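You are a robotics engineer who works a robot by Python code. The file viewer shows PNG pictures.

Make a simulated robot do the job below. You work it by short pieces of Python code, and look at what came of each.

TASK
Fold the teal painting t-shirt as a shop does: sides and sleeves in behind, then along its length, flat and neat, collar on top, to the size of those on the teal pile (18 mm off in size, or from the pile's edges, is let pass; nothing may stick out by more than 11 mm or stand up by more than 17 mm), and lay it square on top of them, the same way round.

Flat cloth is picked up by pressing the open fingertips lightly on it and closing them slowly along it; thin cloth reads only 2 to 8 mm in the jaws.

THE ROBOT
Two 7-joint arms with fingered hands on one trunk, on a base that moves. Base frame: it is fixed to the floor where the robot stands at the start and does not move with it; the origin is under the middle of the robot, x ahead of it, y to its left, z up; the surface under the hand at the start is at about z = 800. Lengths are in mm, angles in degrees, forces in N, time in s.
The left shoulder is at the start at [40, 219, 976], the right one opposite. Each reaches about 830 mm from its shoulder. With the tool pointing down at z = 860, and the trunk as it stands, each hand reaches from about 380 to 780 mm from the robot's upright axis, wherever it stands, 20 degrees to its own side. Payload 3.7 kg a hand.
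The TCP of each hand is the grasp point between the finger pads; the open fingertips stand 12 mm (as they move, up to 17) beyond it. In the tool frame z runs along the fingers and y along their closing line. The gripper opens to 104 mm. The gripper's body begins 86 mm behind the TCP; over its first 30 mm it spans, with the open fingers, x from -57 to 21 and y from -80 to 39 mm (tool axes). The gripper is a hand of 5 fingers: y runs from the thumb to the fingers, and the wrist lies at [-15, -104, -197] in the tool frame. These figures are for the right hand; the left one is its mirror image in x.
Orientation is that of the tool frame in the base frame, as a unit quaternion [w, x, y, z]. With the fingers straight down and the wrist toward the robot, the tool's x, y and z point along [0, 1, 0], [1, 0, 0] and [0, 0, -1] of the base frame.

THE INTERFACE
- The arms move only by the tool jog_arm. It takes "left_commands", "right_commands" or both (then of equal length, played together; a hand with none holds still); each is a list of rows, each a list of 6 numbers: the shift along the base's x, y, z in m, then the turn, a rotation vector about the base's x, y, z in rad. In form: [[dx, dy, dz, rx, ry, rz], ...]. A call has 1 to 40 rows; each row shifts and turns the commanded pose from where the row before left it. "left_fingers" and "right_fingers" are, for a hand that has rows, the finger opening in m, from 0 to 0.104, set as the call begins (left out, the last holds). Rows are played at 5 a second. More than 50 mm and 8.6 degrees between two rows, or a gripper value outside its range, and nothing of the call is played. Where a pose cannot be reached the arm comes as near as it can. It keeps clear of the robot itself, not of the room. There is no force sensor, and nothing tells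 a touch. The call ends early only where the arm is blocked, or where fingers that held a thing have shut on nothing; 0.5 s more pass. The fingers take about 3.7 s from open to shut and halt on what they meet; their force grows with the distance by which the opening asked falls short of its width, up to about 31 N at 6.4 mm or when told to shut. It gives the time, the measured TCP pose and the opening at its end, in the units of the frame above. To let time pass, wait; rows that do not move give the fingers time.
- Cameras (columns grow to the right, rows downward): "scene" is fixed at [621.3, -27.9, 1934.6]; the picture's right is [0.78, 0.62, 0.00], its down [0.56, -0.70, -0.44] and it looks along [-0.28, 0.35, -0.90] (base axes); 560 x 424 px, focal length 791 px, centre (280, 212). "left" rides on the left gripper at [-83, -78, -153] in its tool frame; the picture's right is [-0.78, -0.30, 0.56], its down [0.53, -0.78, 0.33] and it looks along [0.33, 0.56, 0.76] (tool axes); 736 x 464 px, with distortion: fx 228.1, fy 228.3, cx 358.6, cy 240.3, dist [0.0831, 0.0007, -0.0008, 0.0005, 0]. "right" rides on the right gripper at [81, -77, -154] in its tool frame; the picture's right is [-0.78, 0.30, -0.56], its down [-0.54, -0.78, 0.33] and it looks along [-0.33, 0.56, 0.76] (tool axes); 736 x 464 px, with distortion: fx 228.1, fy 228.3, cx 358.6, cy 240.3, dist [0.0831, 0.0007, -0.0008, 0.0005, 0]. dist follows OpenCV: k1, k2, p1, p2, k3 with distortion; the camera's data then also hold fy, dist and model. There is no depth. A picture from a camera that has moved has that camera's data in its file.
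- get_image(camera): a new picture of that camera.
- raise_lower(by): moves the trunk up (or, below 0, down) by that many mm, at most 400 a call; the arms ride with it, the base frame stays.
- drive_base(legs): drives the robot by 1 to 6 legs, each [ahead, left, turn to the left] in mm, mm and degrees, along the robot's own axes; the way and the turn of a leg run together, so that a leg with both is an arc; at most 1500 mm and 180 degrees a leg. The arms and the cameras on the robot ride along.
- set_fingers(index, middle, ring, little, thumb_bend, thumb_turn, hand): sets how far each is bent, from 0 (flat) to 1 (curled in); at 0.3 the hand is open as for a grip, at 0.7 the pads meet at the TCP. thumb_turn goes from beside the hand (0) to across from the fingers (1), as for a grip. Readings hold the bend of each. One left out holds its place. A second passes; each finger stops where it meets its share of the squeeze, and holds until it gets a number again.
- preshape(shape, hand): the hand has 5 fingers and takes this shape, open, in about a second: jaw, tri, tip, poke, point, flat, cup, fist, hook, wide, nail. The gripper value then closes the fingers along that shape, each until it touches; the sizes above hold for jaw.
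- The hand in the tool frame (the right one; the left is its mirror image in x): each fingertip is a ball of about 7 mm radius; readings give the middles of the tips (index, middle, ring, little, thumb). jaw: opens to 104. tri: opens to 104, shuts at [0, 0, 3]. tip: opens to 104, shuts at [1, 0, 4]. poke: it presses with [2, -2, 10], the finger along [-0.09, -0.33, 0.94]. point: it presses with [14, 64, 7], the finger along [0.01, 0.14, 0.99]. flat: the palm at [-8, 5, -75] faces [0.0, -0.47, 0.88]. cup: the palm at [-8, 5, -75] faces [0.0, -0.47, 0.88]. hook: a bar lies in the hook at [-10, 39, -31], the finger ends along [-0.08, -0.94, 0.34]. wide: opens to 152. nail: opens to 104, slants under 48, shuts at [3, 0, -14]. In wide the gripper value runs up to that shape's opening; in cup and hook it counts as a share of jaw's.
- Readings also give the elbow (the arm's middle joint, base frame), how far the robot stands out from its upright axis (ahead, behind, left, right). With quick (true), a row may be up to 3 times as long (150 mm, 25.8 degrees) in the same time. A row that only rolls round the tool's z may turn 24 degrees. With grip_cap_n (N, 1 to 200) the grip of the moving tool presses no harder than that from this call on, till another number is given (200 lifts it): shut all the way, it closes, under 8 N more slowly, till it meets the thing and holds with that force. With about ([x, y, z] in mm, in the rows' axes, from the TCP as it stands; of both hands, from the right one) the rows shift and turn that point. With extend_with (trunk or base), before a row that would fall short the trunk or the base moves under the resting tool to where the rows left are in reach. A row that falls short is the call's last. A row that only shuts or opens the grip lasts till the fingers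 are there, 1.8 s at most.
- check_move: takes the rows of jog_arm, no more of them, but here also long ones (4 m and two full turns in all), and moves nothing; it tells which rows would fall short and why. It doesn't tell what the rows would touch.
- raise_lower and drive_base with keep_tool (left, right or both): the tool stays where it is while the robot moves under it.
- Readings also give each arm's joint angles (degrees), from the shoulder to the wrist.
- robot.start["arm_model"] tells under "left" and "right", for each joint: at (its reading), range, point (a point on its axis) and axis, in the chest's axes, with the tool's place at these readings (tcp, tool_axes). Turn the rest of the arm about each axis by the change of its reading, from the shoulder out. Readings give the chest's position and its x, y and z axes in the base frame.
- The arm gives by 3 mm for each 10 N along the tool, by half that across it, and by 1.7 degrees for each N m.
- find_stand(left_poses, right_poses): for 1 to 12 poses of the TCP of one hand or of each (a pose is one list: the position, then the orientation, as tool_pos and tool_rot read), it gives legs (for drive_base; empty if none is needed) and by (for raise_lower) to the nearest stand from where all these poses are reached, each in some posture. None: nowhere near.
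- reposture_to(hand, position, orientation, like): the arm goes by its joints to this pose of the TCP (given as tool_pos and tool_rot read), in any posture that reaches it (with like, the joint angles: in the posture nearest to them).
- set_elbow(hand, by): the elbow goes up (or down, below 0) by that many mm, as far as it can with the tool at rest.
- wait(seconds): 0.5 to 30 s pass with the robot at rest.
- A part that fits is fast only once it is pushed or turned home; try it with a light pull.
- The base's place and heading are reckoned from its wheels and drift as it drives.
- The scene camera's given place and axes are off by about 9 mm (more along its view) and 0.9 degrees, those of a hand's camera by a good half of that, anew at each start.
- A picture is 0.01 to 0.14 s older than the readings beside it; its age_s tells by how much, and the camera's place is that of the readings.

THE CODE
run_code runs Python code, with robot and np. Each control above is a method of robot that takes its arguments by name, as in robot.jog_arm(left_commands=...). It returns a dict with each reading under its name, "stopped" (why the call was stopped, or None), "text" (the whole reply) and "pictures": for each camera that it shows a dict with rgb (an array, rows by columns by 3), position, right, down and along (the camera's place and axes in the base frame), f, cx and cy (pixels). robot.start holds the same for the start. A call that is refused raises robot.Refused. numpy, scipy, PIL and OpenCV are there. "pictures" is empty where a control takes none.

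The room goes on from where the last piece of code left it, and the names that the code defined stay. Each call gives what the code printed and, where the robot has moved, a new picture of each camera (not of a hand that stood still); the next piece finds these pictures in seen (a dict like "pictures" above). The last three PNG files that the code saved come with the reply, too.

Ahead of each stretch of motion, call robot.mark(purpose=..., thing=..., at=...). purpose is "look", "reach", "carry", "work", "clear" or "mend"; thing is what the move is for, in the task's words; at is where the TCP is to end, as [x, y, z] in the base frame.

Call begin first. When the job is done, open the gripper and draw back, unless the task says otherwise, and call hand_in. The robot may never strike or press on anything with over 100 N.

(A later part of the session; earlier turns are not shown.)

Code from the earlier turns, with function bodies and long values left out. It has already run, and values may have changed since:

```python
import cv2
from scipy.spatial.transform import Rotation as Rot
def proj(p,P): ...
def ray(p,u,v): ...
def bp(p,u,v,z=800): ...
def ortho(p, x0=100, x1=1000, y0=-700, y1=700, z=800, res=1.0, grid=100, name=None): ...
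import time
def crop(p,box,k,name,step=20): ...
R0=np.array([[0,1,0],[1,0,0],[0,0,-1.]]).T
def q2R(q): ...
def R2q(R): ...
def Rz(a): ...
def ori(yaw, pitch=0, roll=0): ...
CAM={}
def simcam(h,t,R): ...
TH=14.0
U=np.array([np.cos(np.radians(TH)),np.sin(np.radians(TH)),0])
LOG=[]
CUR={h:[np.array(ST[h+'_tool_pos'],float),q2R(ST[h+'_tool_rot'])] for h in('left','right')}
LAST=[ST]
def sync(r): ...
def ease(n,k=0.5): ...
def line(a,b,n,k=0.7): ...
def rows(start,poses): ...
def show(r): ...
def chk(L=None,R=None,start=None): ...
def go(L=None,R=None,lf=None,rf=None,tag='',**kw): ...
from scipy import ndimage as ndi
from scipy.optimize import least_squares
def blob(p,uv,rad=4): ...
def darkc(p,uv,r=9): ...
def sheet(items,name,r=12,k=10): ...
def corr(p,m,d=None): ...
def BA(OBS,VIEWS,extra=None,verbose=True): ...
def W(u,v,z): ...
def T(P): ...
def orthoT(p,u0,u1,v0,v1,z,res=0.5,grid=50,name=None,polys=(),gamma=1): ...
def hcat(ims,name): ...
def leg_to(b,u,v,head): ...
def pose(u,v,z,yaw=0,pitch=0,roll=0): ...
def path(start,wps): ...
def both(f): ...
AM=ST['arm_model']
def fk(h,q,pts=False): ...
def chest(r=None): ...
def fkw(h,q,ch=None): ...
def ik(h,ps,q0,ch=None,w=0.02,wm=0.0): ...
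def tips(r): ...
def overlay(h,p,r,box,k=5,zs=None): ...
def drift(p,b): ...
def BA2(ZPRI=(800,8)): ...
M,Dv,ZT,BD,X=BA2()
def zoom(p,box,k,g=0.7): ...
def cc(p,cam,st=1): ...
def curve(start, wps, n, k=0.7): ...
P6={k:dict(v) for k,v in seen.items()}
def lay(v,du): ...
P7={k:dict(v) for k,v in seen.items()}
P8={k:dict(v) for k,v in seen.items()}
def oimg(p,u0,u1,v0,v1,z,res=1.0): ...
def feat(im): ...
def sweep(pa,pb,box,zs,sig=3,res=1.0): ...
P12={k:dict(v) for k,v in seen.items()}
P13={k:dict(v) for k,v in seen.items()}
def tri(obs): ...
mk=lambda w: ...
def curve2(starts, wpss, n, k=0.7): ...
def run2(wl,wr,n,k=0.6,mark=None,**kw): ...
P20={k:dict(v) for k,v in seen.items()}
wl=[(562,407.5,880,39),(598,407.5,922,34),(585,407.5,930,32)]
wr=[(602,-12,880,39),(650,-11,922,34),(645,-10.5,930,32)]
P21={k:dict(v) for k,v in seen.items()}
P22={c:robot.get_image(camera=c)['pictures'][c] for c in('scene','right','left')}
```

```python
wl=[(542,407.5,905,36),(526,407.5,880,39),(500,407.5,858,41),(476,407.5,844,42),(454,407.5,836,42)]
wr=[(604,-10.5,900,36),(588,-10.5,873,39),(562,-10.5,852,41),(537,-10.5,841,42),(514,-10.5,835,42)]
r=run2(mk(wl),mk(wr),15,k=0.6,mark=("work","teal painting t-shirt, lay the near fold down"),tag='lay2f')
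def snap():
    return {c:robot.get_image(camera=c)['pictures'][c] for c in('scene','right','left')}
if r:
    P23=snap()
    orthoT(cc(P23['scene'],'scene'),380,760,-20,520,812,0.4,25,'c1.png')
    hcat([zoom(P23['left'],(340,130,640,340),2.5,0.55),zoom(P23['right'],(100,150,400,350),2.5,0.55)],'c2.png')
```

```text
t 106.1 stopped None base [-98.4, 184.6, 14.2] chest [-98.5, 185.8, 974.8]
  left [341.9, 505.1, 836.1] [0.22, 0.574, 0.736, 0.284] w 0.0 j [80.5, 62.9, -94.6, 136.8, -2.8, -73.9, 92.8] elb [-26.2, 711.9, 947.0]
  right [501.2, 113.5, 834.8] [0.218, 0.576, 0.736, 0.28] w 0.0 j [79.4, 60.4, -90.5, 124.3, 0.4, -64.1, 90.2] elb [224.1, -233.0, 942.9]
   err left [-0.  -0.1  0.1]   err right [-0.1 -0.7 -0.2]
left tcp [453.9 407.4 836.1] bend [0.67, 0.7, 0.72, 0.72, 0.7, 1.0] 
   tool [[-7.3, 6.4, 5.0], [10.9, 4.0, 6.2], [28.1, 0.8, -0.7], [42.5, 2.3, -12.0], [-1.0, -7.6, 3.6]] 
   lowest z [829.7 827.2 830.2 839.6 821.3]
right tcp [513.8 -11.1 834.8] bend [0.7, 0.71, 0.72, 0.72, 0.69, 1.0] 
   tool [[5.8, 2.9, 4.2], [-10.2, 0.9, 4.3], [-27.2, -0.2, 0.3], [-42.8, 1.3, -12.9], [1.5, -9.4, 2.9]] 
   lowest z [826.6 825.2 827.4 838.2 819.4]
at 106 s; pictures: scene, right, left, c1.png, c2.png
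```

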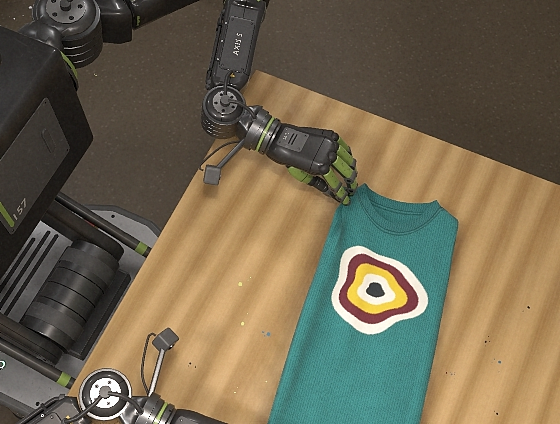

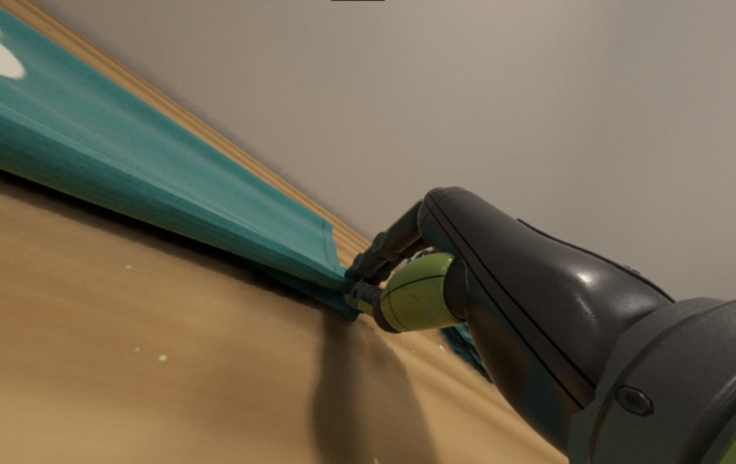

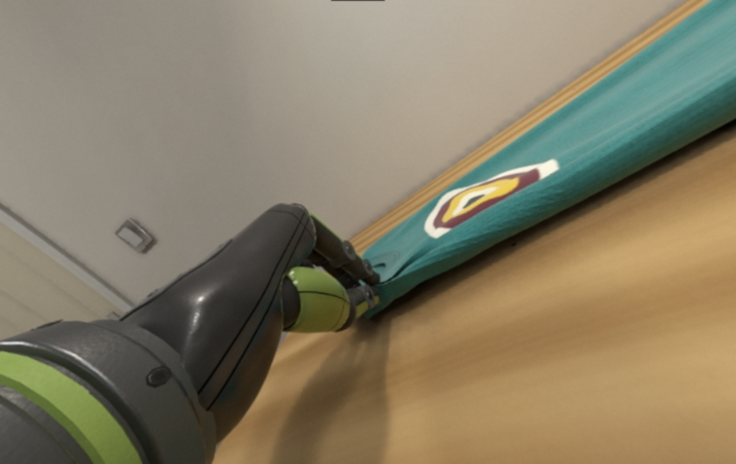

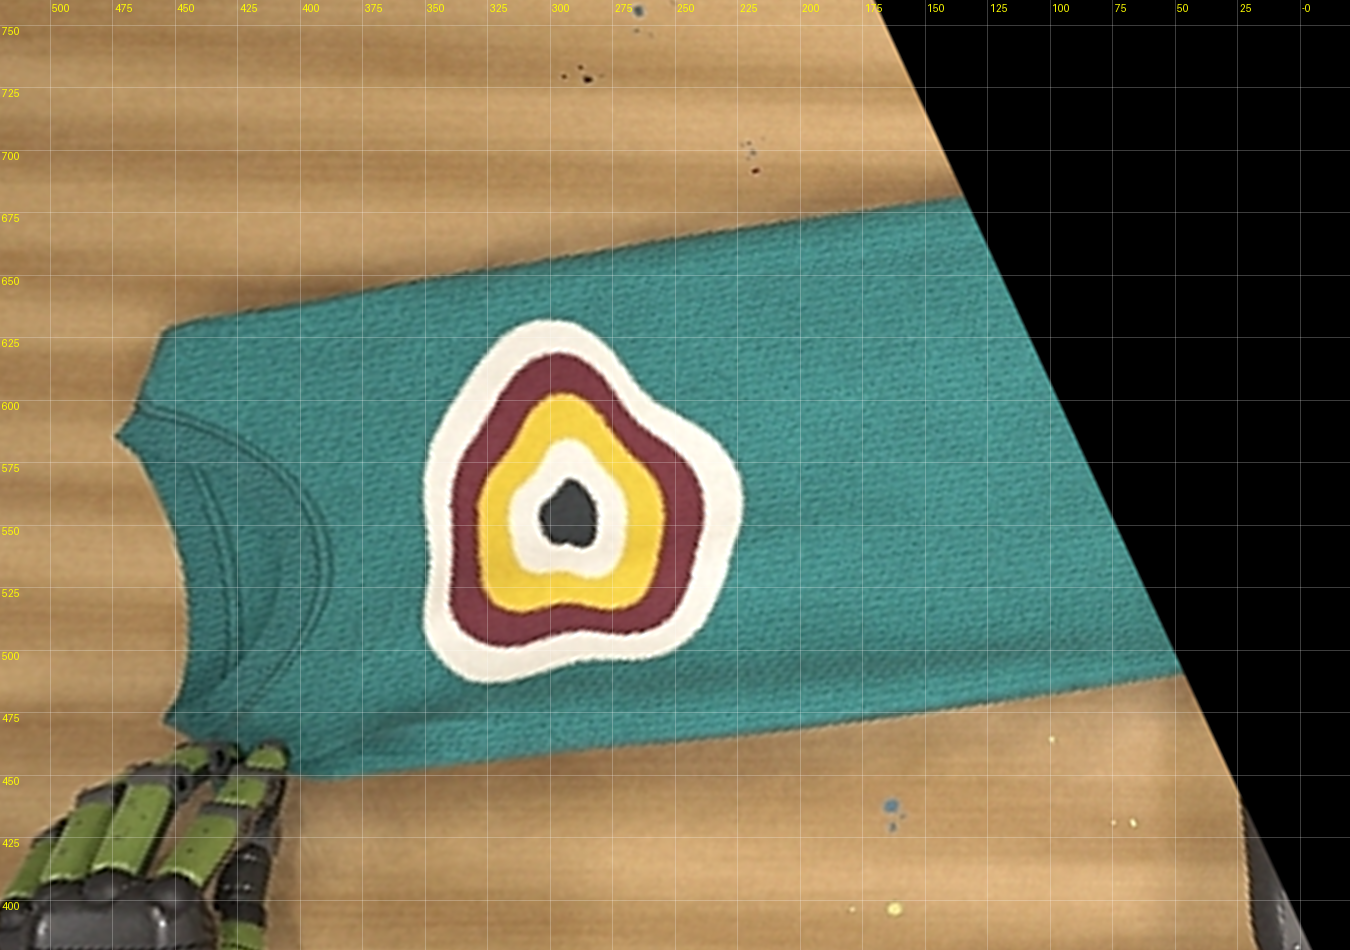

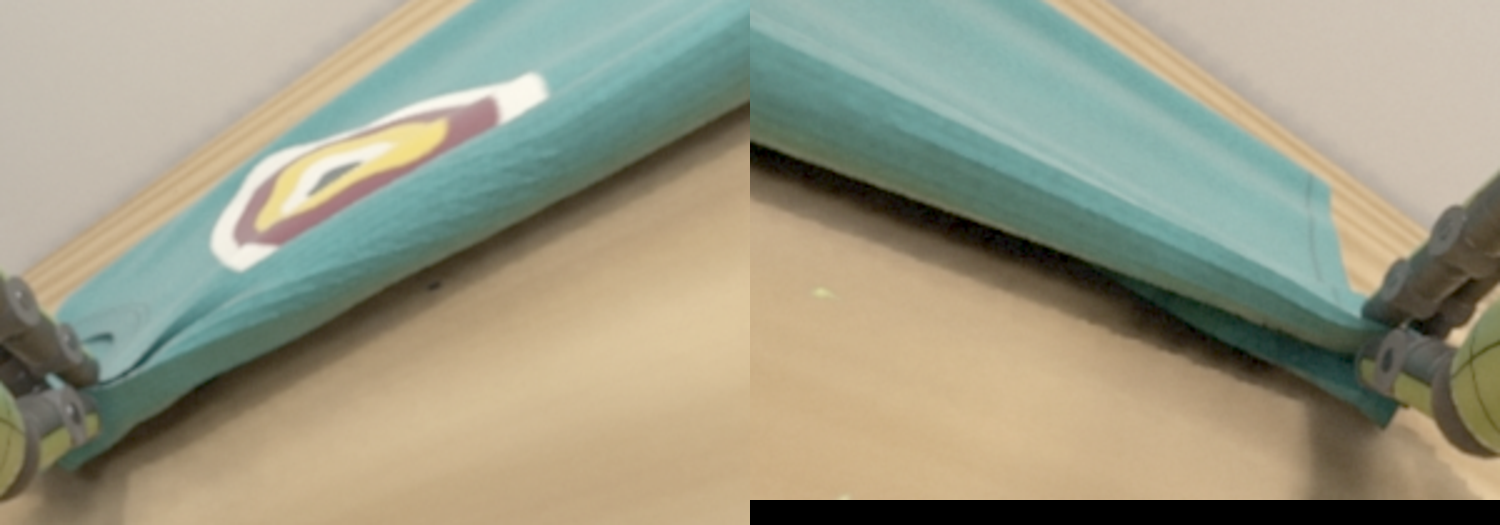

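```python
wl=[(450,407.5,835,41),(436,407.5,838,36),(428,407.5,862,26),(445,405,915,12)]
wr=[(510,-10.5,834,41),(496,-10.5,837,36),(486,-10.5,862,26),(495,-5,915,12)]
L,R=curve2([CUR['left'],CUR['right']],[mk(wl),mk(wr)],11,0.9)
L=[CUR['left']]*2+L; R=[CUR['right']]*2+R
c=robot.check_move(left_commands=rows(CUR['left'],L),right_commands=rows(CUR['right'],R)); print(c['text'][:300])
if 'every row' in c['text']:
    robot.mark(purpose="clear",thing="teal painting t-shirt, let go of the near fold",at=R[-1][0].round().tolist())
    r=go(L,R,lf=36,rf=36,tag='rel2'); tips(r)
    P24=snap()
    orthoT(cc(P24['scene'],'scene'),380,760,-20,520,812,0.4,25,'c1.png')
```

```text
every row is in reach
left fingertips at the last pose, as now bent (base frame): [[342.0, 496.0, 912.0], [336.0, 513.0, 910.0], [327.0, 528.0, 915.0], [323.0, 542.0, 927.0], [328.0, 498.0, 910.0]]
right fingertips at the last pose, as now bent (base frame): [[483.0, 121.0, 912.0], [485.0, 105.0, 91
t 110.0 stopped None base [-98.4, 184.6, 14.2] chest [-98.2, 185.9, 974.4]
  left [333.8, 501.6, 915.7] [0.062, 0.613, 0.783, 0.082] w 35.7 j [103.6, 56.2, -82.4, 121.5, 61.9, -81.6, 65.8] elb [4.9, 698.0, 1023.0]
  right [481.4, 114.9, 915.1] [0.064, 0.611, 0.785, 0.081] w 35.3 j [102.1, 53.2, -83.3, 111.0, 60.9, -76.8, 59.9] elb [247.0, -203.0, 1020.1]
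   err left [-0.   1.   0.7]   err right [-0.1  0.   0.1]
left tcp [445.2 405.9 915.7] bend [0.56, 0.55, 0.56, 0.56, 0.56, 1.0] 
   tool [[-5.4, 24.3, 3.9], [11.6, 26.1, 4.2], [28.4, 25.1, 0.4], [43.0, 27.5, -11.1], [0.4, -26.3, 2.9]] 
   lowest z [909.8 910.  913.5 925.3 900.5]
right tcp [494.9  -5.  915.1] bend [0.56, 0.56, 0.56, 0.57, 0.56, 1.0] 
   tool [[5.6, 25.6, 4.2], [-11.0, 25.7, 3.9], [-26.7, 25.3, -0.2], [-41.7, 26.8, -11.7], [0.6, -26.2, 2.8]] 
   lowest z [909.2 909.6 913.5 925.1 900. ]
at 110 s; pictures: scene, right, left, c1.png
```

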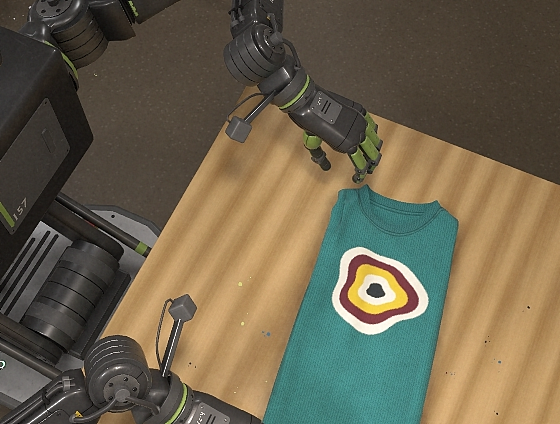

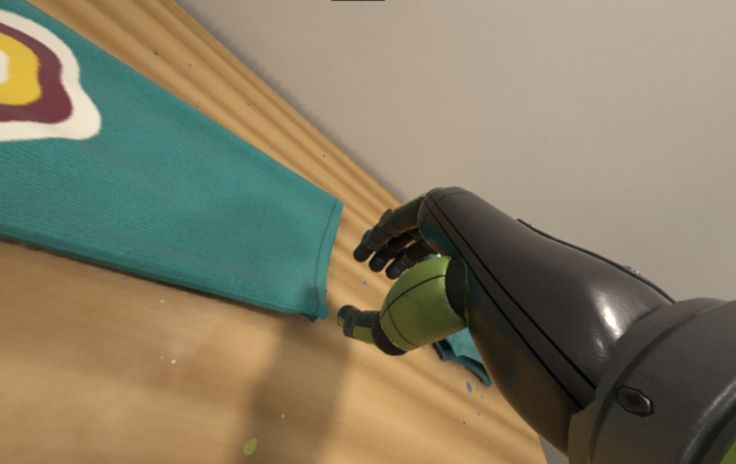

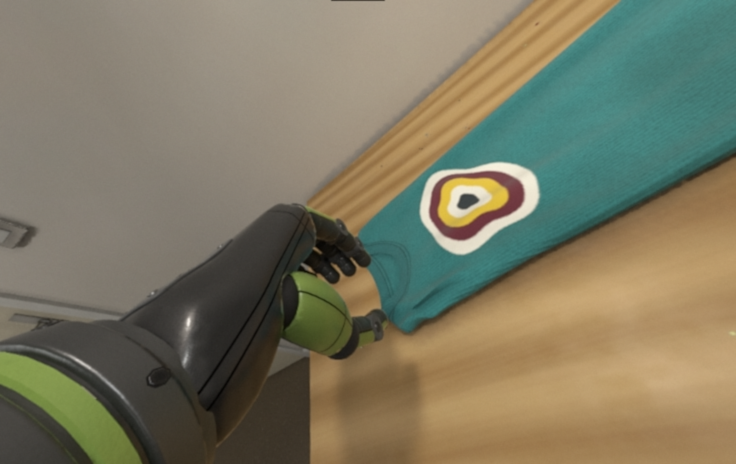

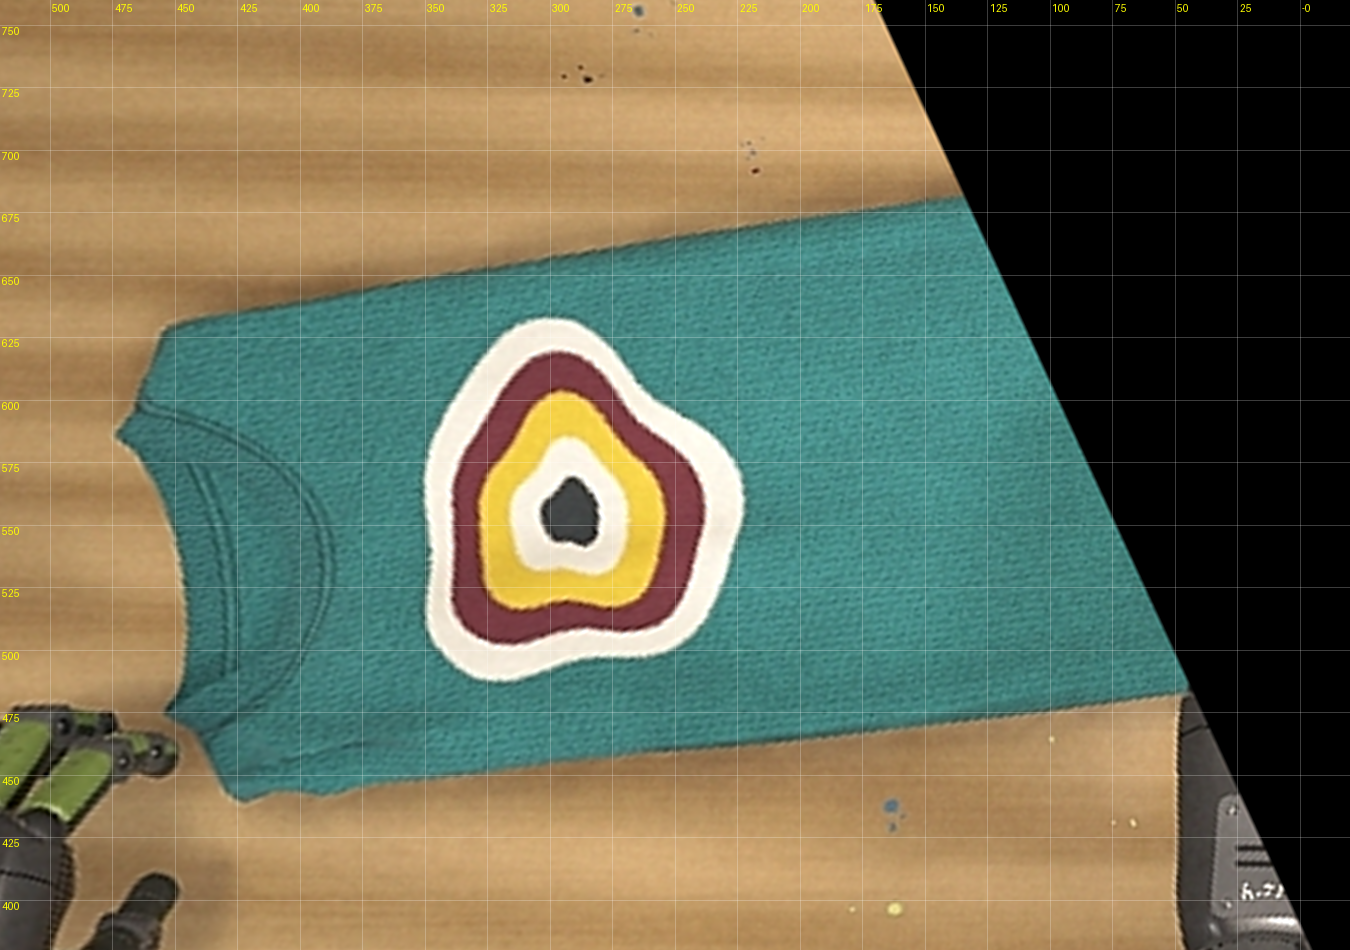

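```python
def specks(p,thr=16):
    im=p['rgb'].astype(np.float32); bg=cv2.medianBlur(p['rgb'],11).astype(np.float32)
    wood=(bg[...,0]>bg[...,1]+15)&(bg[...,1]>bg[...,2]+15)&(bg[...,0]>110)&(bg[...,2]>45)&(bg[...,0]<235)&(bg[...,1]>0.62*bg[...,0])
    wood=ndi.binary_erosion(wood,iterations=6)
    d=ndi.gaussian_filter(np.linalg.norm(im-bg,axis=-1),0.7); mx=ndi.maximum_filter(d,5)
    out=[]
    for v,u in zip(*np.nonzero((d==mx)&(d>thr)&wood)):
        uv,s=blob(p,(u,v),1); out.append((uv,s))
    return out
LM=[]
for P in(P6,P13,P12,P24,P8):
    p=cc(P['scene'],'scene')
    for uv,s in specks(p,24):
        w=bp(p,*uv,ZT); t=T(w)
        if 225<t[0]<860 and t[1]<570 and all(np.linalg.norm(w-l)>3 for l in LM): LM.append(w)
LM+=[X[k] for k in 'ABCDEFIJ']
LM=np.array(LM); print(T(LM)[:,:2].round().tolist())
def register(p,cam,st=1,gate=7,verbose=True,thr=14):
    p0=cc(p,cam,st); sp=np.array([s[0] for s in specks(p,thr)]); d=np.zeros(6)
    ap_=lambda d: corr(p0,np.zeros(6),d)
    if len(sp)==0: return p0
    for g in(gate,gate*0.6,2.5):
        uv=proj(ap_(d),LM); pairs=[]
        for i,q in enumerate(uv):
            if np.all(np.isfinite(q)):
                e=np.linalg.norm(sp-q,axis=1); j=e.argmin()
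                if e[j]<g: pairs.append((i,j))
        if not pairs: break
        I,J=np.array(pairs).T
        f=lambda d: np.r_[((proj(ap_(d),LM[I])-sp[J])/0.7).ravel(),d[:2]/5,d[2]/2,d[3:5]/0.25,d[5]/0.5]
        d=least_squares(f,d,loss='cauchy',f_scale=1.5).x
    if verbose: print(cam,len(pairs),'d(uvz)',T(d[:3]).round(1),'rot',d[3:].round(2),'rms',np.sqrt(np.mean((proj(ap_(d),LM[I])-sp[J])**2)).round(2) if pairs else None)
    return ap_(d)
CL,CR,CS=register(P24['left'],'left'),register(P24['right'],'right'),cc(P24['scene'],'scene')
hcat([orthoT(CL,400,760,130,500,812,0.5,25),orthoT(CR,400,760,-60,310,812,0.5,25)],'c1.png')
hcat([zoom(P24['left'],(340,150,640,350),2.5,0.6),zoom(P24['right'],(100,150,400,350),2.5,0.6)],'c2.png')
box=(440,680,200,470); zs=np.arange(798,850,0.5)
Z,Cm,Cr,G=sweep(CS,CL,box,zs)
ok=(Cm>0.85)&(Cr>0.6)&(G>0.004)
for u in range(480,650,10):
    i=int(box[1]-u); s=[]
    for a,b in((115,150),(150,185),(185,220),(220,255)):
        m=ok[i-4:i+5,a:b]; s.append(round(float(np.median(Z[i-4:i+5,a:b][m])),1) if m.sum()>10 else None)
    print(u,s)
```

```text
[[551.0, 433.0], [365.0, 220.0], [288.0, 157.0], [288.0, 152.0], [290.0, 143.0], [771.0, 367.0], [292.0, 134.0], [766.0, 358.0], [294.0, 127.0], [297.0, 118.0], [300.0, 110.0], [731.0, 299.0], [730.0, 289.0], [633.0, 231.0], [749.0, 269.0], [757.0, 269.0], [574.0, 176.0], [693.0, 221.0], [701.0, 223.0], [655.0, 199.0], [648.0, 193.0], [657.0, 191.0], [655.0, 179.0], [558.0, 95.0], [777.0, 196.0], [544.0, 85.0], [466.0, 297.0], [475.0, 297.0], [374.0, 236.0], [395.0, 183.0], [435.0, 200.0], [436.0, 192.0], [395.0, 165.0], [438.0, 185.0], [440.0, 178.0], [428.0, 166.0], [442.0, 168.0], [444.0, 161.0], [448.0, 148.0], [436.0, 166.0], [353.0, 80.0], [362.0, 78.0], [463.0, 102.0], [430.0, 77.0],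 [578.0, 140.0], [430.0, 69.0], [579.0, 136.0], [580.0, 127.0], [582.0, 117.0], [382.0, 12.0], [585.0, 105.0], [283.0, 127.0], [285.0, 117.0], [288.0, 109.0], [290.0, 100.0], [294.0, 90.0], [303.0, 75.0], [782.0, 432.0], [777.0, 422.0], [680.0, -107.0], [588.0, -86.0], [652.0, -172.0], [554.0, -172.0], [543.0, -212.0], [803.0, 61.0], [526.0, -96.0], [513.0, -103.0]]
left 3 d(uvz) [ 0.1 -2.3  0.6] rot [-0.05 -0.12  0.03] rms 0.34
right 8 d(uvz) [-1.   1.3  0.1] rot [-0.06 -0.05  0.13] rms 0.27
480 [815.0, 813.5, None, None]
490 [816.5, 812.0, 811.5, 810.5]
500 [820.5, 815.5, 811.5, 807.5]
510 [824.5, 818.0, 814.5, 819.0]
520 [824.0, 820.5, 817.5, 819.5]
530 [820.0, 819.0, 820.5, 819.0]
540 [817.0, 816.5, 819.0, 817.5]
550 [816.5, 816.0, 816.5, 812.0]
560 [817.5, 813.5, 815.0, 810.0]
570 [818.0, 810.5, 815.0, 809.0]
580 [813.5, 813.0, 815.5, 810.0]
590 [805.5, 813.0, 815.0, 812.0]
600 [807.5, 815.0, 813.5, 813.0]
610 [812.0, 810.5, 813.0, 813.5]
620 [814.0, 812.0, 813.0, None]
630 [815.5, 817.5, 814.0, None]
640 [812.0, 817.5, 815.0, None]
at 110 s; pictures: c1.png, c2.png
```

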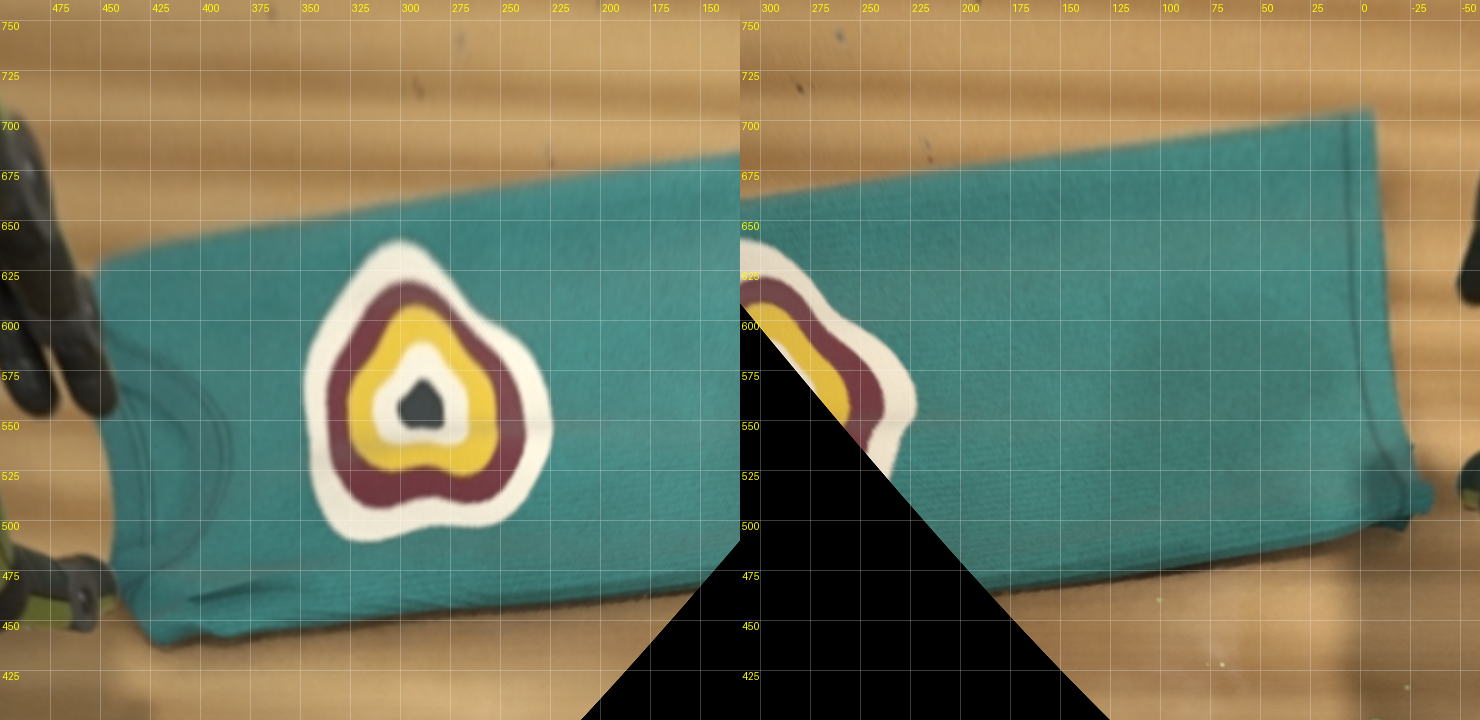

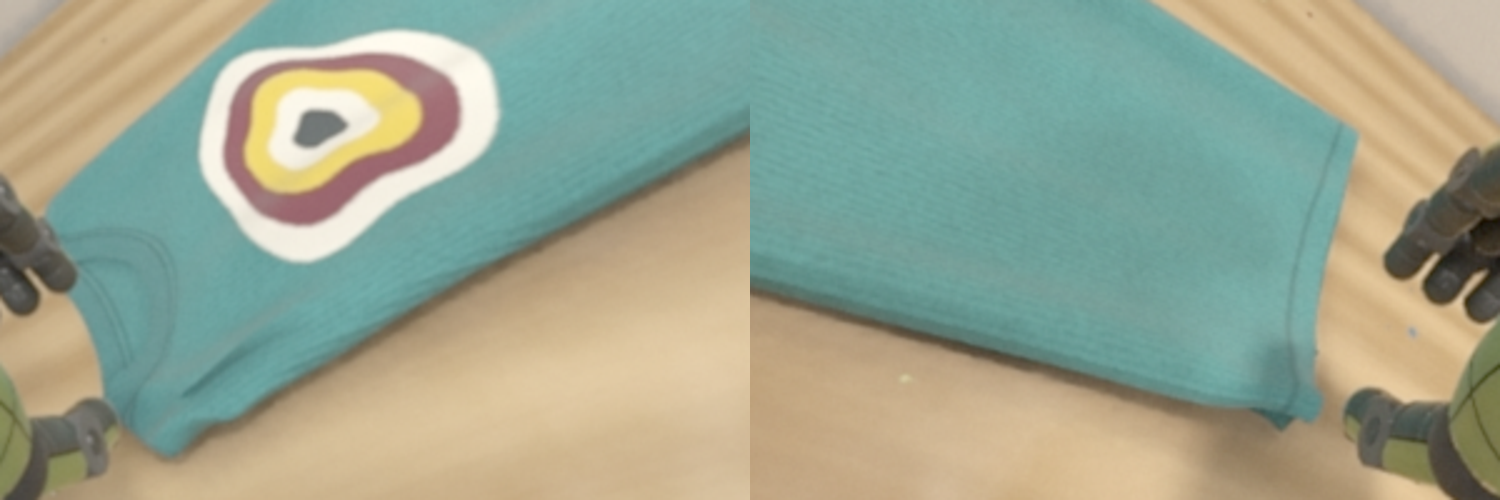

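```python
hcat([zoom(P7['scene'],(0,0,200,424),3,0.55),zoom(P24['scene'],(0,0,200,424),3,0.55)],'c1.png')
c=robot.find_stand(left_poses=[list(W(780,-222,850))+R2q(ori(TH-10,0,0)),list(W(780,-222,850))+R2q(ori(TH-10,-15,0))],right_poses=[list(W(780,-374,850))+R2q(ori(TH+10,0,0)),list(W(780,-374,850))+R2q(ori(TH+10,-15,0))])
print(c['text'])
```

```text
legs: [[600.0, -825.0, 0.0], [0.0, 0.0, 15.0]]
by: 100.0
at 110 s; pictures: scene, c1.png
```

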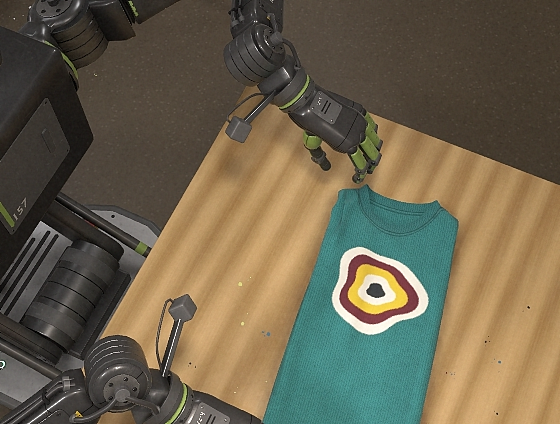

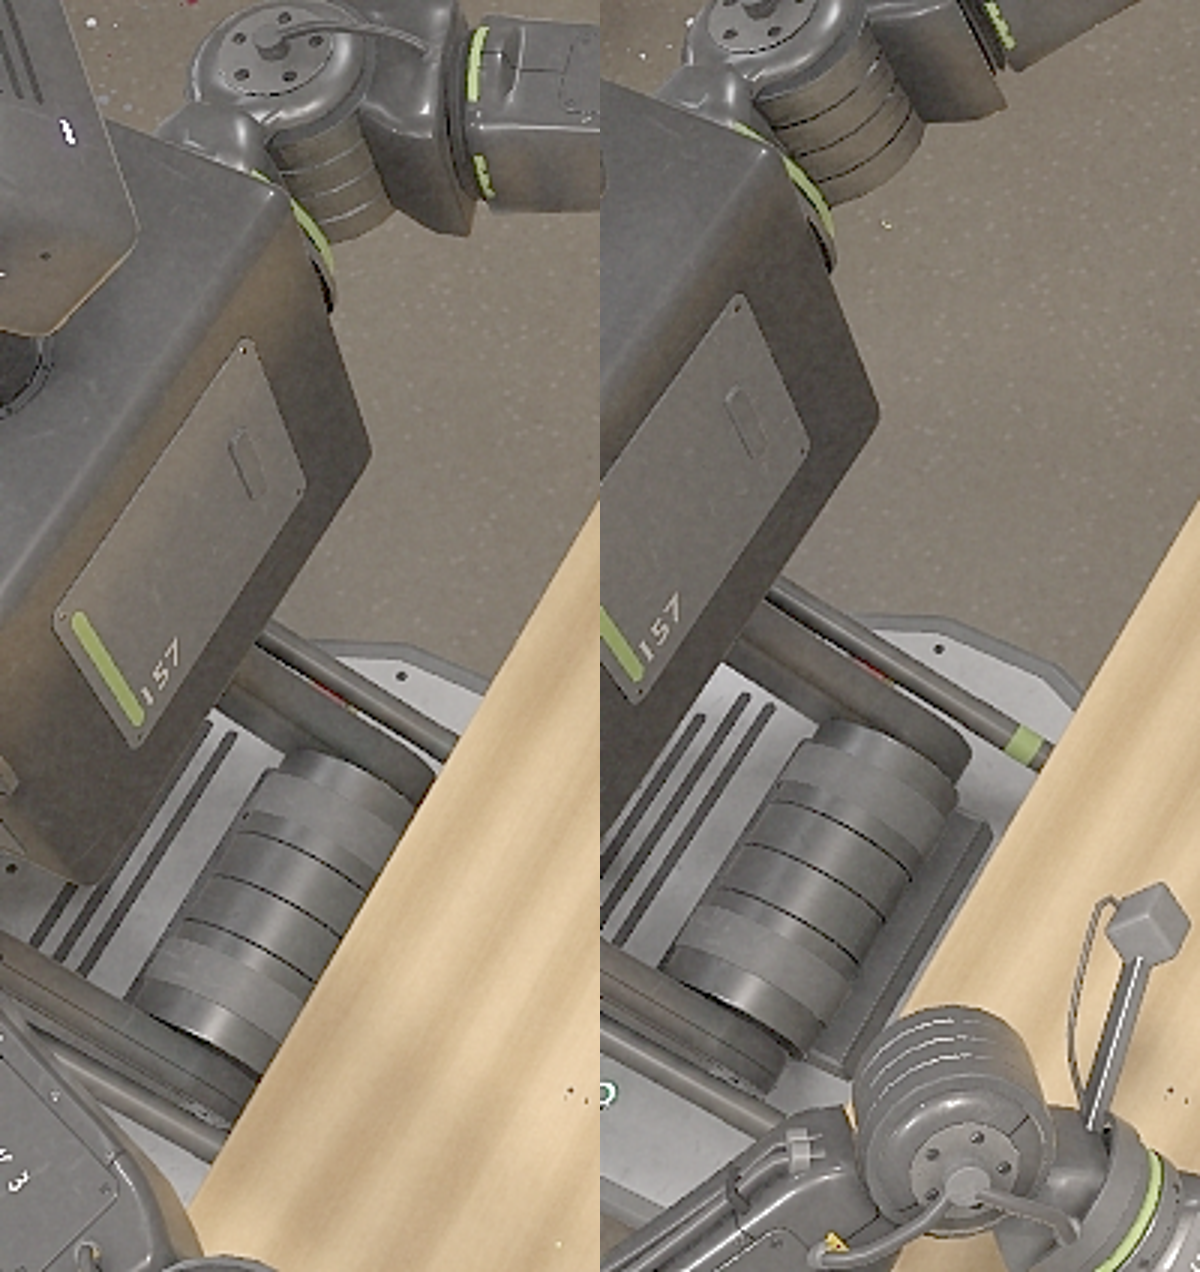

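```python
ps=cc(P7['scene'],'scene'); ps2=dict(ps); ps2['position']=ps['position']+U*54.6
for nm,a,b in[('chest low left',(371/3,453/3),((879-600)/3,412/3)),('chest top left',(275/3,192/3),((765-600)/3,150/3)),('plate screw',(301/3,491/3),((804-600)/3,451/3)),('base screw',(402/3,676/3),((939-600)/3,649/3)),('base corner',(411/3,644/3),((947-600)/3,618/3))]:
    P,e=tri([(ps,np.array(a)-.33),(ps2,np.array(b)-.33)]); print(nm,P-[3.9,202,0],e)
print(T(bp(ps,85/3,885/3,850))-[3.9,202,0])
def fs(lp,rp):
    try: c=robot.find_stand(left_poses=[list(p[0])+R2q(p[1]) for p in lp],right_poses=[list(p[0])+R2q(p[1]) for p in rp]); return c['text'].replace('\n',' ')
    except robot.Refused as e: return str(e)
for u,pi in[(780,0),(780,15),(750,0),(720,0),(780,-8)]:
    print(u,pi,fs([pose(u,-222,850,-10,pi)],[pose(u,-374,850,10,pi)]))
```

```text
chest low left [120.8 112.7 880.4] [array([ 0.2, -0.5]), array([-0.1,  0.3])]
chest top left [ 116.   110.3 1094.4] [array([-0. ,  0.2]), array([ 0.1, -0.3])]
plate screw [117.4  62.1 917. ] [array([-0. ,  0.1]), array([ 0.1, -0.2])]
base screw [-23.5 215.  298.4] [array([ 0., -0.]), array([ 0.1, -0.1])]
base corner [-21.4 232.2 322.2] [array([-0. ,  0.2]), array([ 0.1, -0.3])]
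[ 103.63263337 -141.01141503  850.        ]
780 0 legs: [[300.0, -225.0, 0.0], [0.0, 0.0, -15.0]] by: 200.0
780 15 legs: [[225.0, -300.0, 0.0], [0.0, 0.0, -15.0]] by: 100.0
750 0 legs: [[300.0, -225.0, 0.0], [0.0, 0.0, -15.0]] by: 200.0
720 0 legs: [[225.0, -300.0, 0.0], [0.0, 0.0, -15.0]] by: 100.0
780 -8 legs: [[600.0, -825.0, 0.0], [0.0, 0.0, 15.0]] by: 100.0
at 110 s; pictures: scene
```

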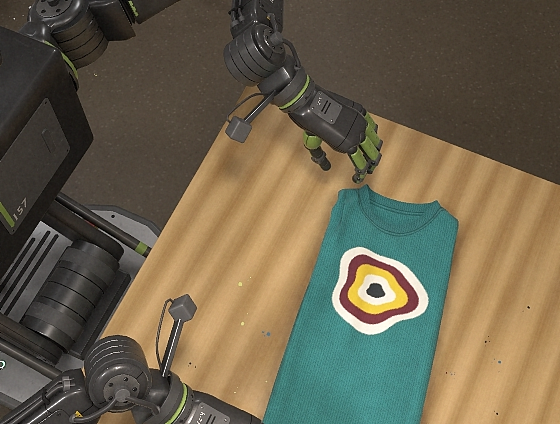

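```python
def chest_at(u,v,head,dz=0): return (W(u+1.5,v+1,975+dz),Rz(TH+head))
def margins(h,q):
    rg=np.array(AM[h]['range']); return np.minimum(q-rg[:,0],rg[:,1]-q)
def pair(u,v,z,yaw,pitch=0,D=152,psi=10,phi=10):
    lat=np.array([-np.sin(np.radians(yaw)),np.cos(np.radians(yaw))])*D/2
    out=[]
    for s in(1,-1):
        Rr=Rz(TH+yaw)@Rot.from_euler('y',-pitch,degrees=True).as_matrix()@Rz(-s*psi)@Rot.from_euler('x',-s*phi,degrees=True).as_matrix()@R0
        out.append((W(u+s*lat[0],v+s*lat[1],z),Rr))
    return out
a,b=pair(568,215,820,-81.8)
for h,p in(('left',a),('right',b)): print(h,T(p[0]).round(),'cam',T(p[0]+p[1]@CAM[h][0]).round(),'z',T(p[1][:,2]).round(2))
q0={h:np.array(LAST[0][h+'_joint angles']) for h in('left','right')}
for st in[(100,230,0,80),(60,230,-15,80),(30,230,-25,80),(60,200,-20,80),(60,200,-20,0),(80,200,-15,130)]:
    ch=chest_at(*st); print(st)
    for h,i in(('left',0),('right',1)):
        q=q0[h]
        for z in(820,1090):
            q,e=ik(h,pair(568,215,z,-81.8)[i],q,ch,wm=3); print('   ',h,z,q.round(),round(e,1),'min margin',margins(h,q).min().round(),'elb',T(fkw(h,q,ch)[2][3]).round())
```

```text
left [643. 226. 820.] cam [590. 306. 985.] z [-0.17  0.01 -0.98]
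right [493. 204. 820.] cam [519. 294. 986.] z [ 0.16  0.05 -0.98]
(100, 230, 0, 80)
    left 820 [ 76.  10. -67.  51. 102. -82. -53.] 0.1 min margin 33.0 elb [449. 487. 987.]
    left 1090 [ 108.   -4.  -63.   17.  111. -106.  -53.] 0.6 min margin 9.0 elb [ 438.  408. 1164.]
    right 820 [  94.    6. -101.  105.   77. -113.  170.] 21.9 min margin 2.0 elb [ 459.   -2. 1073.]
    right 1090 [ 146.    3. -108.   93.  118. -107.  148.] 0.0 min margin 8.0 elb [ 326.   10. 1314.]
(60, 230, -15, 80)
    left 820 [ 73.  30. -64.  59. 103. -81. -50.] 0.0 min margin 34.0 elb [458. 499. 983.]
    left 1090 [ 106.   20.  -69.   36.  115. -103.  -45.] 0.1 min margin 12.0 elb [ 460.  443. 1149.]
    right 820 [ 100.  -13. -107.   88.   77. -102.  159.] 0.1 min margin 10.0 elb [ 357.   14. 1101.]
    right 1090 [ 138.  -12. -102.   72.  108. -106.  133.] 0.1 min margin 9.0 elb [ 265.   35. 1281.]
(30, 230, -25, 80)
    left 820 [ 71.  43. -61.  62. 105. -81. -50.] 0.0 min margin 34.0 elb [457. 498. 985.]
    left 1090 [ 107.   33.  -72.   40.  115. -103.  -44.] 0.1 min margin 12.0 elb [ 463.  444. 1145.]
    right 820 [  81.  -21.  -90.   74.   50. -112.  138.] 6.9 min margin 2.0 elb [ 289.   13. 1012.]
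    right 1090 [ 129.  -21.  -90.   59.   92. -109.  124.] 14.3 min margin 2.0 elb [ 234.   38. 1237.]
(60, 200, -20, 80)
    left 820 [ 70.  43. -63.  68. 106. -80. -49.] 0.0 min margin 35.0 elb [462. 504. 983.]
    left 1090 [ 107.   35.  -72.   49.  119. -102.  -41.] 0.0 min margin 13.0 elb [ 473.  457. 1140.]
    right 820 [  87.  -21.  -96.   78.   62. -113.  150.] 0.3 min margin 2.0 elb [ 340.    5. 1039.]
    right 1090 [ 131.  -21.  -91.   62.   97. -113.  131.] 2.9 min margin 2.0 elb [ 272.   29. 1246.]
(60, 200, -20, 0)
    left 820 [ 80.  44. -65.  68. 110. -86. -44.] 0.0 min margin 29.0 elb [469. 503. 944.]
    left 1090 [ 119.   21.  -78.   20.  120. -113.  -49.] 0.5 min margin 2.0 elb [ 454.  390. 1126.]
    right 820 [ 104.  -21.  -96.   78.   78. -110.  150.] 0.4 min margin 2.0 elb [ 332.    8. 1045.]
    right 1090 [ 142.  -21.  -94.   52.  105. -113.  120.] 16.2 min margin 2.0 elb [ 236.   42. 1203.]
(80, 200, -15, 130)
    left 820 [ 66.  36. -63.  66. 103. -77. -52.] 0.0 min margin 38.0 elb [ 460.  503. 1005.]
    left 1090 [ 99.  33. -70.  58. 117. -96. -39.] 0.0 min margin 19.0 elb [ 479.  483. 1158.]
    right 820 [  88.  -17. -106.   85.   68. -107.  162.] 0.1 min margin 6.0 elb [ 379.    7. 1089.]
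    right 1090 [ 135.  -15. -101.   78.  108. -104.  143.] 0.1 min margin 8.0 elb [ 298.   20. 1315.]
at 110 s; pictures: none, as the robot has not moved
```

```python
import itertools
res=[]
qs={'left':np.array([72,40,-62,62,105,-81,-50.]),'right':np.array([95,0,-100,90,70,-100,140.])}
t0=time.time()
for st in itertools.product((20,70),(260,310,360),(-25,-38),(80,160)):
    ch=chest_at(*st); row=[];m=[]
    for h,i in(('left',0),('right',1)):
        q=qs[h]
        for z in(820,1090):
            q,e=ik(h,pair(568,215,z,-81.8)[i],q,ch,wm=3); mg=margins(h,q); mg[3]=min(mg[3],q[3]-20); m.append(mg.min()-e); row.append(q.round().astype(int).tolist())
    res.append((min(m),st,np.round(m),row))
for x in sorted(res,key=lambda x:-x[0])[:10]: print(x[1],x[2],x[3])
print(time.time()-t0)
```

```text
(70, 360, -25, 160) [38. 27. 15. 18.] [[65, 27, -63, 58, 96, -69, -44], [95, 26, -66, 55, 108, -88, -30], [84, 0, -107, 95, 54, -100, 149], [128, 1, -103, 93, 95, -97, 135]]
(70, 360, -25, 80) [41. 19. 18. 15.] [[73, 30, -64, 63, 99, -74, -37], [105, 20, -68, 42, 111, -96, -32], [100, -1, -108, 99, 70, -97, 150], [136, 0, -102, 84, 101, -100, 125]]
(70, 310, -25, 80) [40. 19. 14. 13.] [[71, 38, -64, 70, 101, -75, -38], [105, 29, -69, 51, 114, -96, -31], [100, -9, -107, 94, 72, -99, 152], [137, -7, -100, 78, 104, -102, 127]]
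(70, 310, -25, 160) [45. 26. 13. 16.] [[62, 35, -62, 65, 98, -70, -45], [94, 35, -67, 63, 111, -89, -30], [83, -8, -106, 90, 55, -102, 151], [129, -7, -101, 88, 97, -99, 138]]
(20, 310, -25, 160) [23. 19. 12. 12.] [[67, 26, -60, 43, 99, -75, -58], [97, 26, -66, 39, 108, -94, -44], [80, -11, -103, 76, 51, -99, 140], [123, -11, -100, 74, 91, -100, 129]]
(70, 360, -38, 160) [51. 28. 10. 11.] [[56, 49, -58, 75, 98, -64, -37], [92, 49, -65, 73, 109, -87, -22], [78, -12, -103, 84, 47, -99, 136], [124, -12, -96, 82, 90, -97, 127]]
(70, 360, -38, 80) [45. 21. 10. 11.] [[66, 52, -60, 80, 101, -70, -30], [105, 44, -69, 63, 113, -94, -22], [95, -13, -103, 88, 64, -97, 139], [133, -12, -95, 72, 97, -99, 117]]
(70, 260, -25, 160) [44. 24.  7.  8.] [[60, 42, -61, 70, 101, -71, -48], [94, 42, -67, 68, 113, -91, -32], [80, -16, -105, 83, 55, -104, 151], [129, -15, -99, 81, 99, -101, 139]]
(70, 260, -25, 80) [39. 17.  6.  8.] [[69, 45, -62, 74, 104, -76, -41], [106, 37, -71, 57, 117, -98, -32], [98, -17, -105, 87, 73, -101, 153], [138, -15, -98, 71, 105, -104, 128]]
(20, 360, -25, 160) [11.  6. 18. 17.] [[71, 17, -60, 31, 97, -74, -60], [98, 15, -63, 26, 102, -94, -47], [81, -3, -103, 82, 51, -97, 139], [123, -4, -102, 80, 89, -98, 127]]
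3.276538848876953
at 110 s; pictures: none, as the robot has not moved
```

```python
for px in[(100,205),(115.7,206),(140,216),(150,221),(160,231)]: print(px,(T(bp(ps,*px,320))-[-50.8,203,0]).round())
for px in[(0,391),(20,405),(38,418)]: print(px,(T(bp(ps,*px,320))-[-50.8,203,0]).round())
A=[pair(568,215,z,-81.8) for z in(820,1090)]
print(fs([a[0] for a in A],[a[1] for a in A]))
def emul(poses,st):
    # the same poses relative to the robot as it stands now
    c,Ach=chest_at(*st); c0,A0=chest(); return [(c0+A0@Ach.T@(p-c),A0@Ach.T@Rr) for p,Rr in poses]
st=(45,290,-23,110)
c,Ach=chest_at(*st); c0,A0=chest()
start={h:(c+Ach@A0.T@(CUR[h][0]-c0),Ach@A0.T@CUR[h][1]) for h in CUR}
print({h:T(start[h][0]).round() for h in start})
for psi,phi in[(10,10),(12,12),(8,8)]:
    g=pair(568,215,900,-81.8,psi=psi,phi=phi); g2=pair(568,215,820,-81.8,psi=psi,phi=phi); g3=pair(568,215,1090,-81.8,psi=psi,phi=phi)
    Ls=[emul(line(start[h],g[i],14,0)+line(g[i],g2[i],3,0)+line(g2[i],g3[i],7,0),st) for h,i in(('left',0),('right',1))]
    cm=robot.check_move(left_commands=rows(CUR['left'],Ls[0]),right_commands=rows(CUR['right'],Ls[1])); print(psi,phi,cm['text'].split('left fingertips')[0])
```

```text
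(100, 205) [-54. 218. 320.]
(115.7, 206) [-21. 231. 320.]
(140, 216) [ 41. 232. 320.]
(150, 221) [ 68. 230. 320.]
(160, 231) [100. 218. 320.]
(0, 391) [ -22. -233.  320.]
(20, 405) [  30. -240.  320.]
(38, 418) [  77. -247.  320.]
legs: [[300.0, -75.0, 0.0]] by: 200.0
{'left': array([ 581.,  281., 1026.]), 'right': array([ 466., -116., 1026.])}
10 10 every row is in reach

12 12 every row is in reach

8 8 every row is in reach
at 110 s; pictures: scene
```

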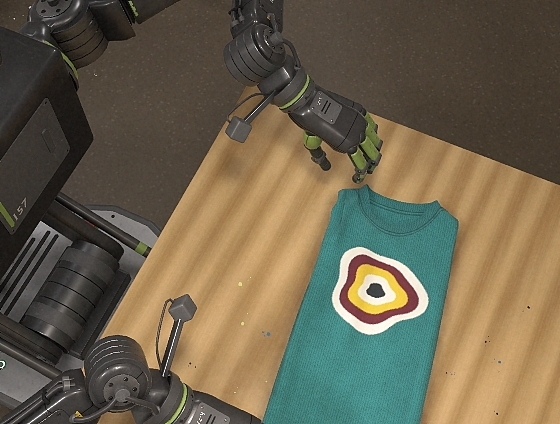

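```python
for psi,phi,D in[(0,0,152),(4,4,152),(0,0,100)]:
    g=pair(568,215,900,-81.8,psi=psi,phi=phi,D=D)
    Ls=[emul(line(start[h],g[i],14,0),st) for h,i in(('left',0),('right',1))]
    cm=robot.check_move(left_commands=rows(CUR['left'],Ls[0]),right_commands=rows(CUR['right'],Ls[1])); print(psi,phi,D,cm['text'].split('left fingertips')[0])
qs2={'left':np.array([95,10,-85,60,80,-75,20.]),'right':np.array([95,30,-85,60,80,-75,20.])}
keys=[(470,1095,0),(600,1000,0),(775,865,-10),(810,868,0)]
for st2 in[(100,-160,-5,110),(130,-160,-5,110),(150,-160,-8,110),(150,-150,-12,110),(130,-190,-3,110),(170,-130,-12,110)]:
    ch=chest_at(*st2); print(st2)
    for h,i in(('left',0),('right',1)):
        q=qs2[h]; s=''
        for u,z,pi in keys:
            q,e=ik(h,pair(u,-298,z,0,pi)[i],q,ch,wm=3); s+=f' {q.round().astype(int).tolist()} e{e:.0f} m{margins(h,q).min():.0f}'
        print('  ',h,s)
```

```text
0 0 152 every row is in reach

4 4 152 every row is in reach

0 0 100 every row is in reach

(100, -160, -5, 110)
   left  [126, 23, -85, 115, 91, -84, 95] e0 m29 [108, 23, -92, 102, 73, -74, 82] e0 m41 [86, 1, -81, 35, 76, -63, 35] e0 m24 [84, 1, -78, 35, 66, -55, 35] e0 m24
   right  [115, 63, -75, 123, 98, -84, 53] e0 m21 [98, 53, -80, 105, 82, -70, 43] e0 m39 [84, 16, -73, 33, 84, -66, 4] e0 m31 [82, 15, -67, 33, 78, -57, 1] e0 m31
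(130, -160, -5, 110)
   left  [128, 22, -83, 119, 93, -85, 100] e0 m25 [110, 24, -93, 108, 74, -75, 87] e0 m36 [86, 8, -85, 52, 74, -64, 46] e0 m31 [83, 8, -81, 52, 62, -58, 47] e0 m31
   right  [116, 66, -73, 127, 101, -85, 55] e0 m17 [99, 57, -80, 112, 82, -71, 47] e0 m32 [83, 25, -76, 52, 83, -66, 14] e0 m48 [80, 24, -71, 51, 75, -57, 13] e0 m47
(150, -160, -8, 110)
   left  [131, 24, -83, 123, 96, -86, 105] e0 m21 [112, 27, -94, 114, 74, -77, 92] e0 m30 [87, 17, -87, 65, 72, -64, 54] e0 m40 [83, 16, -82, 65, 59, -61, 55] e0 m39
   right  [117, 64, -72, 129, 103, -84, 56] e0 m15 [99, 55, -80, 114, 83, -70, 48] e0 m30 [83, 24, -77, 56, 83, -65, 17] e0 m47 [79, 23, -72, 55, 75, -57, 15] e0 m46
(150, -150, -12, 110)
   left  [132, 25, -84, 124, 97, -87, 107] e0 m20 [113, 30, -95, 116, 74, -78, 95] e0 m28 [87, 22, -88, 70, 72, -65, 58] e0 m45 [83, 21, -83, 69, 58, -62, 59] e0 m44
   right  [115, 61, -73, 126, 102, -82, 52] e0 m18 [98, 50, -80, 110, 84, -69, 44] e0 m34 [83, 17, -76, 47, 84, -66, 11] e0 m40 [80, 16, -71, 47, 77, -57, 9] e0 m39
(130, -190, -3, 110)
   left  [127, 26, -82, 122, 94, -84, 97] e0 m22 [109, 27, -92, 110, 74, -74, 84] e0 m34 [86, 10, -84, 54, 75, -64, 43] e0 m33 [83, 9, -80, 53, 63, -58, 44] e0 m32
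   right  [119, 63, -74, 130, 101, -86, 62] e0 m14 [100, 55, -82, 115, 81, -71, 53] e0 m29 [83, 26, -78, 57, 82, -65, 20] e0 m49 [80, 26, -72, 56, 73, -57, 19] e0 m49
(170, -130, -12, 110)
   left  [134, 20, -84, 123, 98, -87, 111] e0 m21 [115, 26, -96, 116, 75, -78, 100] e0 m28 [88, 20, -90, 73, 71, -65, 64] e0 m43 [84, 20, -85, 73, 56, -64, 64] e0 m43
   right  [115, 66, -70, 128, 105, -84, 50] e0 m16 [98, 55, -79, 114, 85, -70, 43] e0 m30 [83, 23, -77, 56, 84, -66, 13] e0 m46 [79, 22, -72, 56, 77, -58, 11] e0 m45
at 110 s; pictures: scene
```

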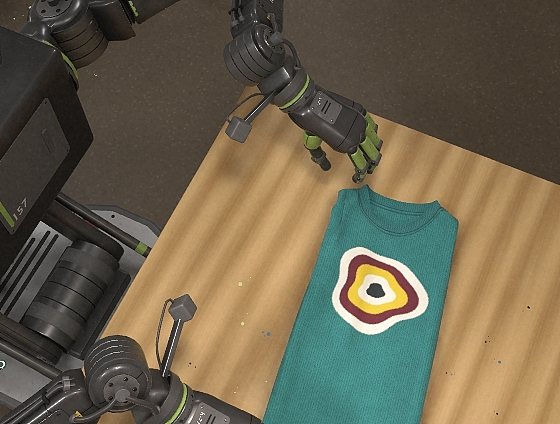

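```python
robot.mark(purpose="reach",thing="teal painting t-shirt, fold line at mid-length",at=W(493,204,900).round().tolist())
r=robot.raise_lower(by=110); LAST[0]=r; sync(r); show(r)
leg=leg_to(r['robot x, y, heading'],45,290,TH-23); print(leg)
r=robot.drive_base(legs=[leg]); LOG.append(('drive3',r)); LAST[0]=r; sync(r); show(r); tips(r); print(r['stands out'],T(np.r_[r['robot x, y, heading'][:2],0]))
```

```text
t 112.0 stopped None base [-98.4, 184.6, 14.2] chest [-97.5, 186.1, 1081.9]
  left [333.4, 500.8, 1024.0] [0.061, 0.613, 0.783, 0.083] w 35.7 j [104.3, 56.2, -83.0, 121.7, 62.1, -81.5, 66.1] elb [5.0, 698.0, 1132.0]
  right [481.3, 114.4, 1024.4] [0.064, 0.612, 0.784, 0.081] w 35.3 j [102.9, 53.3, -84.1, 111.1, 61.2, -76.6, 60.1] elb [246.1, -202.9, 1131.1]
[77.24287902907085, 105.0154857423648, -23.2]
t 114.2 stopped None base [-29.6, 293.1, -8.6] chest [-25.3, 295.6, 1081.9]
  left [495.1, 415.7, 1024.6] [0.077, 0.757, 0.645, 0.068] w 35.7 j [104.3, 56.2, -83.0, 121.7, 62.2, -81.5, 66.0] elb [270.3, 726.1, 1133.2]
  right [479.0, 2.9, 1024.5] [0.08, 0.756, 0.646, 0.066] w 35.3 j [102.9, 53.3, -84.1, 111.1, 61.2, -76.6, 60.1] elb [137.9, -197.9, 1130.9]
left tcp [ 581.   283.6 1024.6] bend [0.56, 0.55, 0.56, 0.56, 0.56, 1.0] 
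   tool [[-5.4, 24.3, 3.9], [11.6, 26.1, 4.2], [28.4, 25.1, 0.4], [43.0, 27.5, -11.1], [0.4, -26.3, 2.9]] 
   lowest z [1018.7 1018.9 1022.4 1034.2 1009.4]
right tcp [ 465.5 -113.1 1024.5] bend [0.56, 0.56, 0.56, 0.57, 0.56, 1.0] 
   tool [[5.6, 25.6, 4.2], [-11.0, 25.7, 3.9], [-26.7, 25.3, -0.2], [-41.7, 26.8, -11.7], [0.6, -26.2, 2.8]] 
   lowest z [1018.7 1019.  1023.  1034.6 1009.4]
[600.0, 390.0, 540.0, 530.0] [ 42.1865541  291.55456548   0.        ]
at 114 s; pictures: scene, right, left
```

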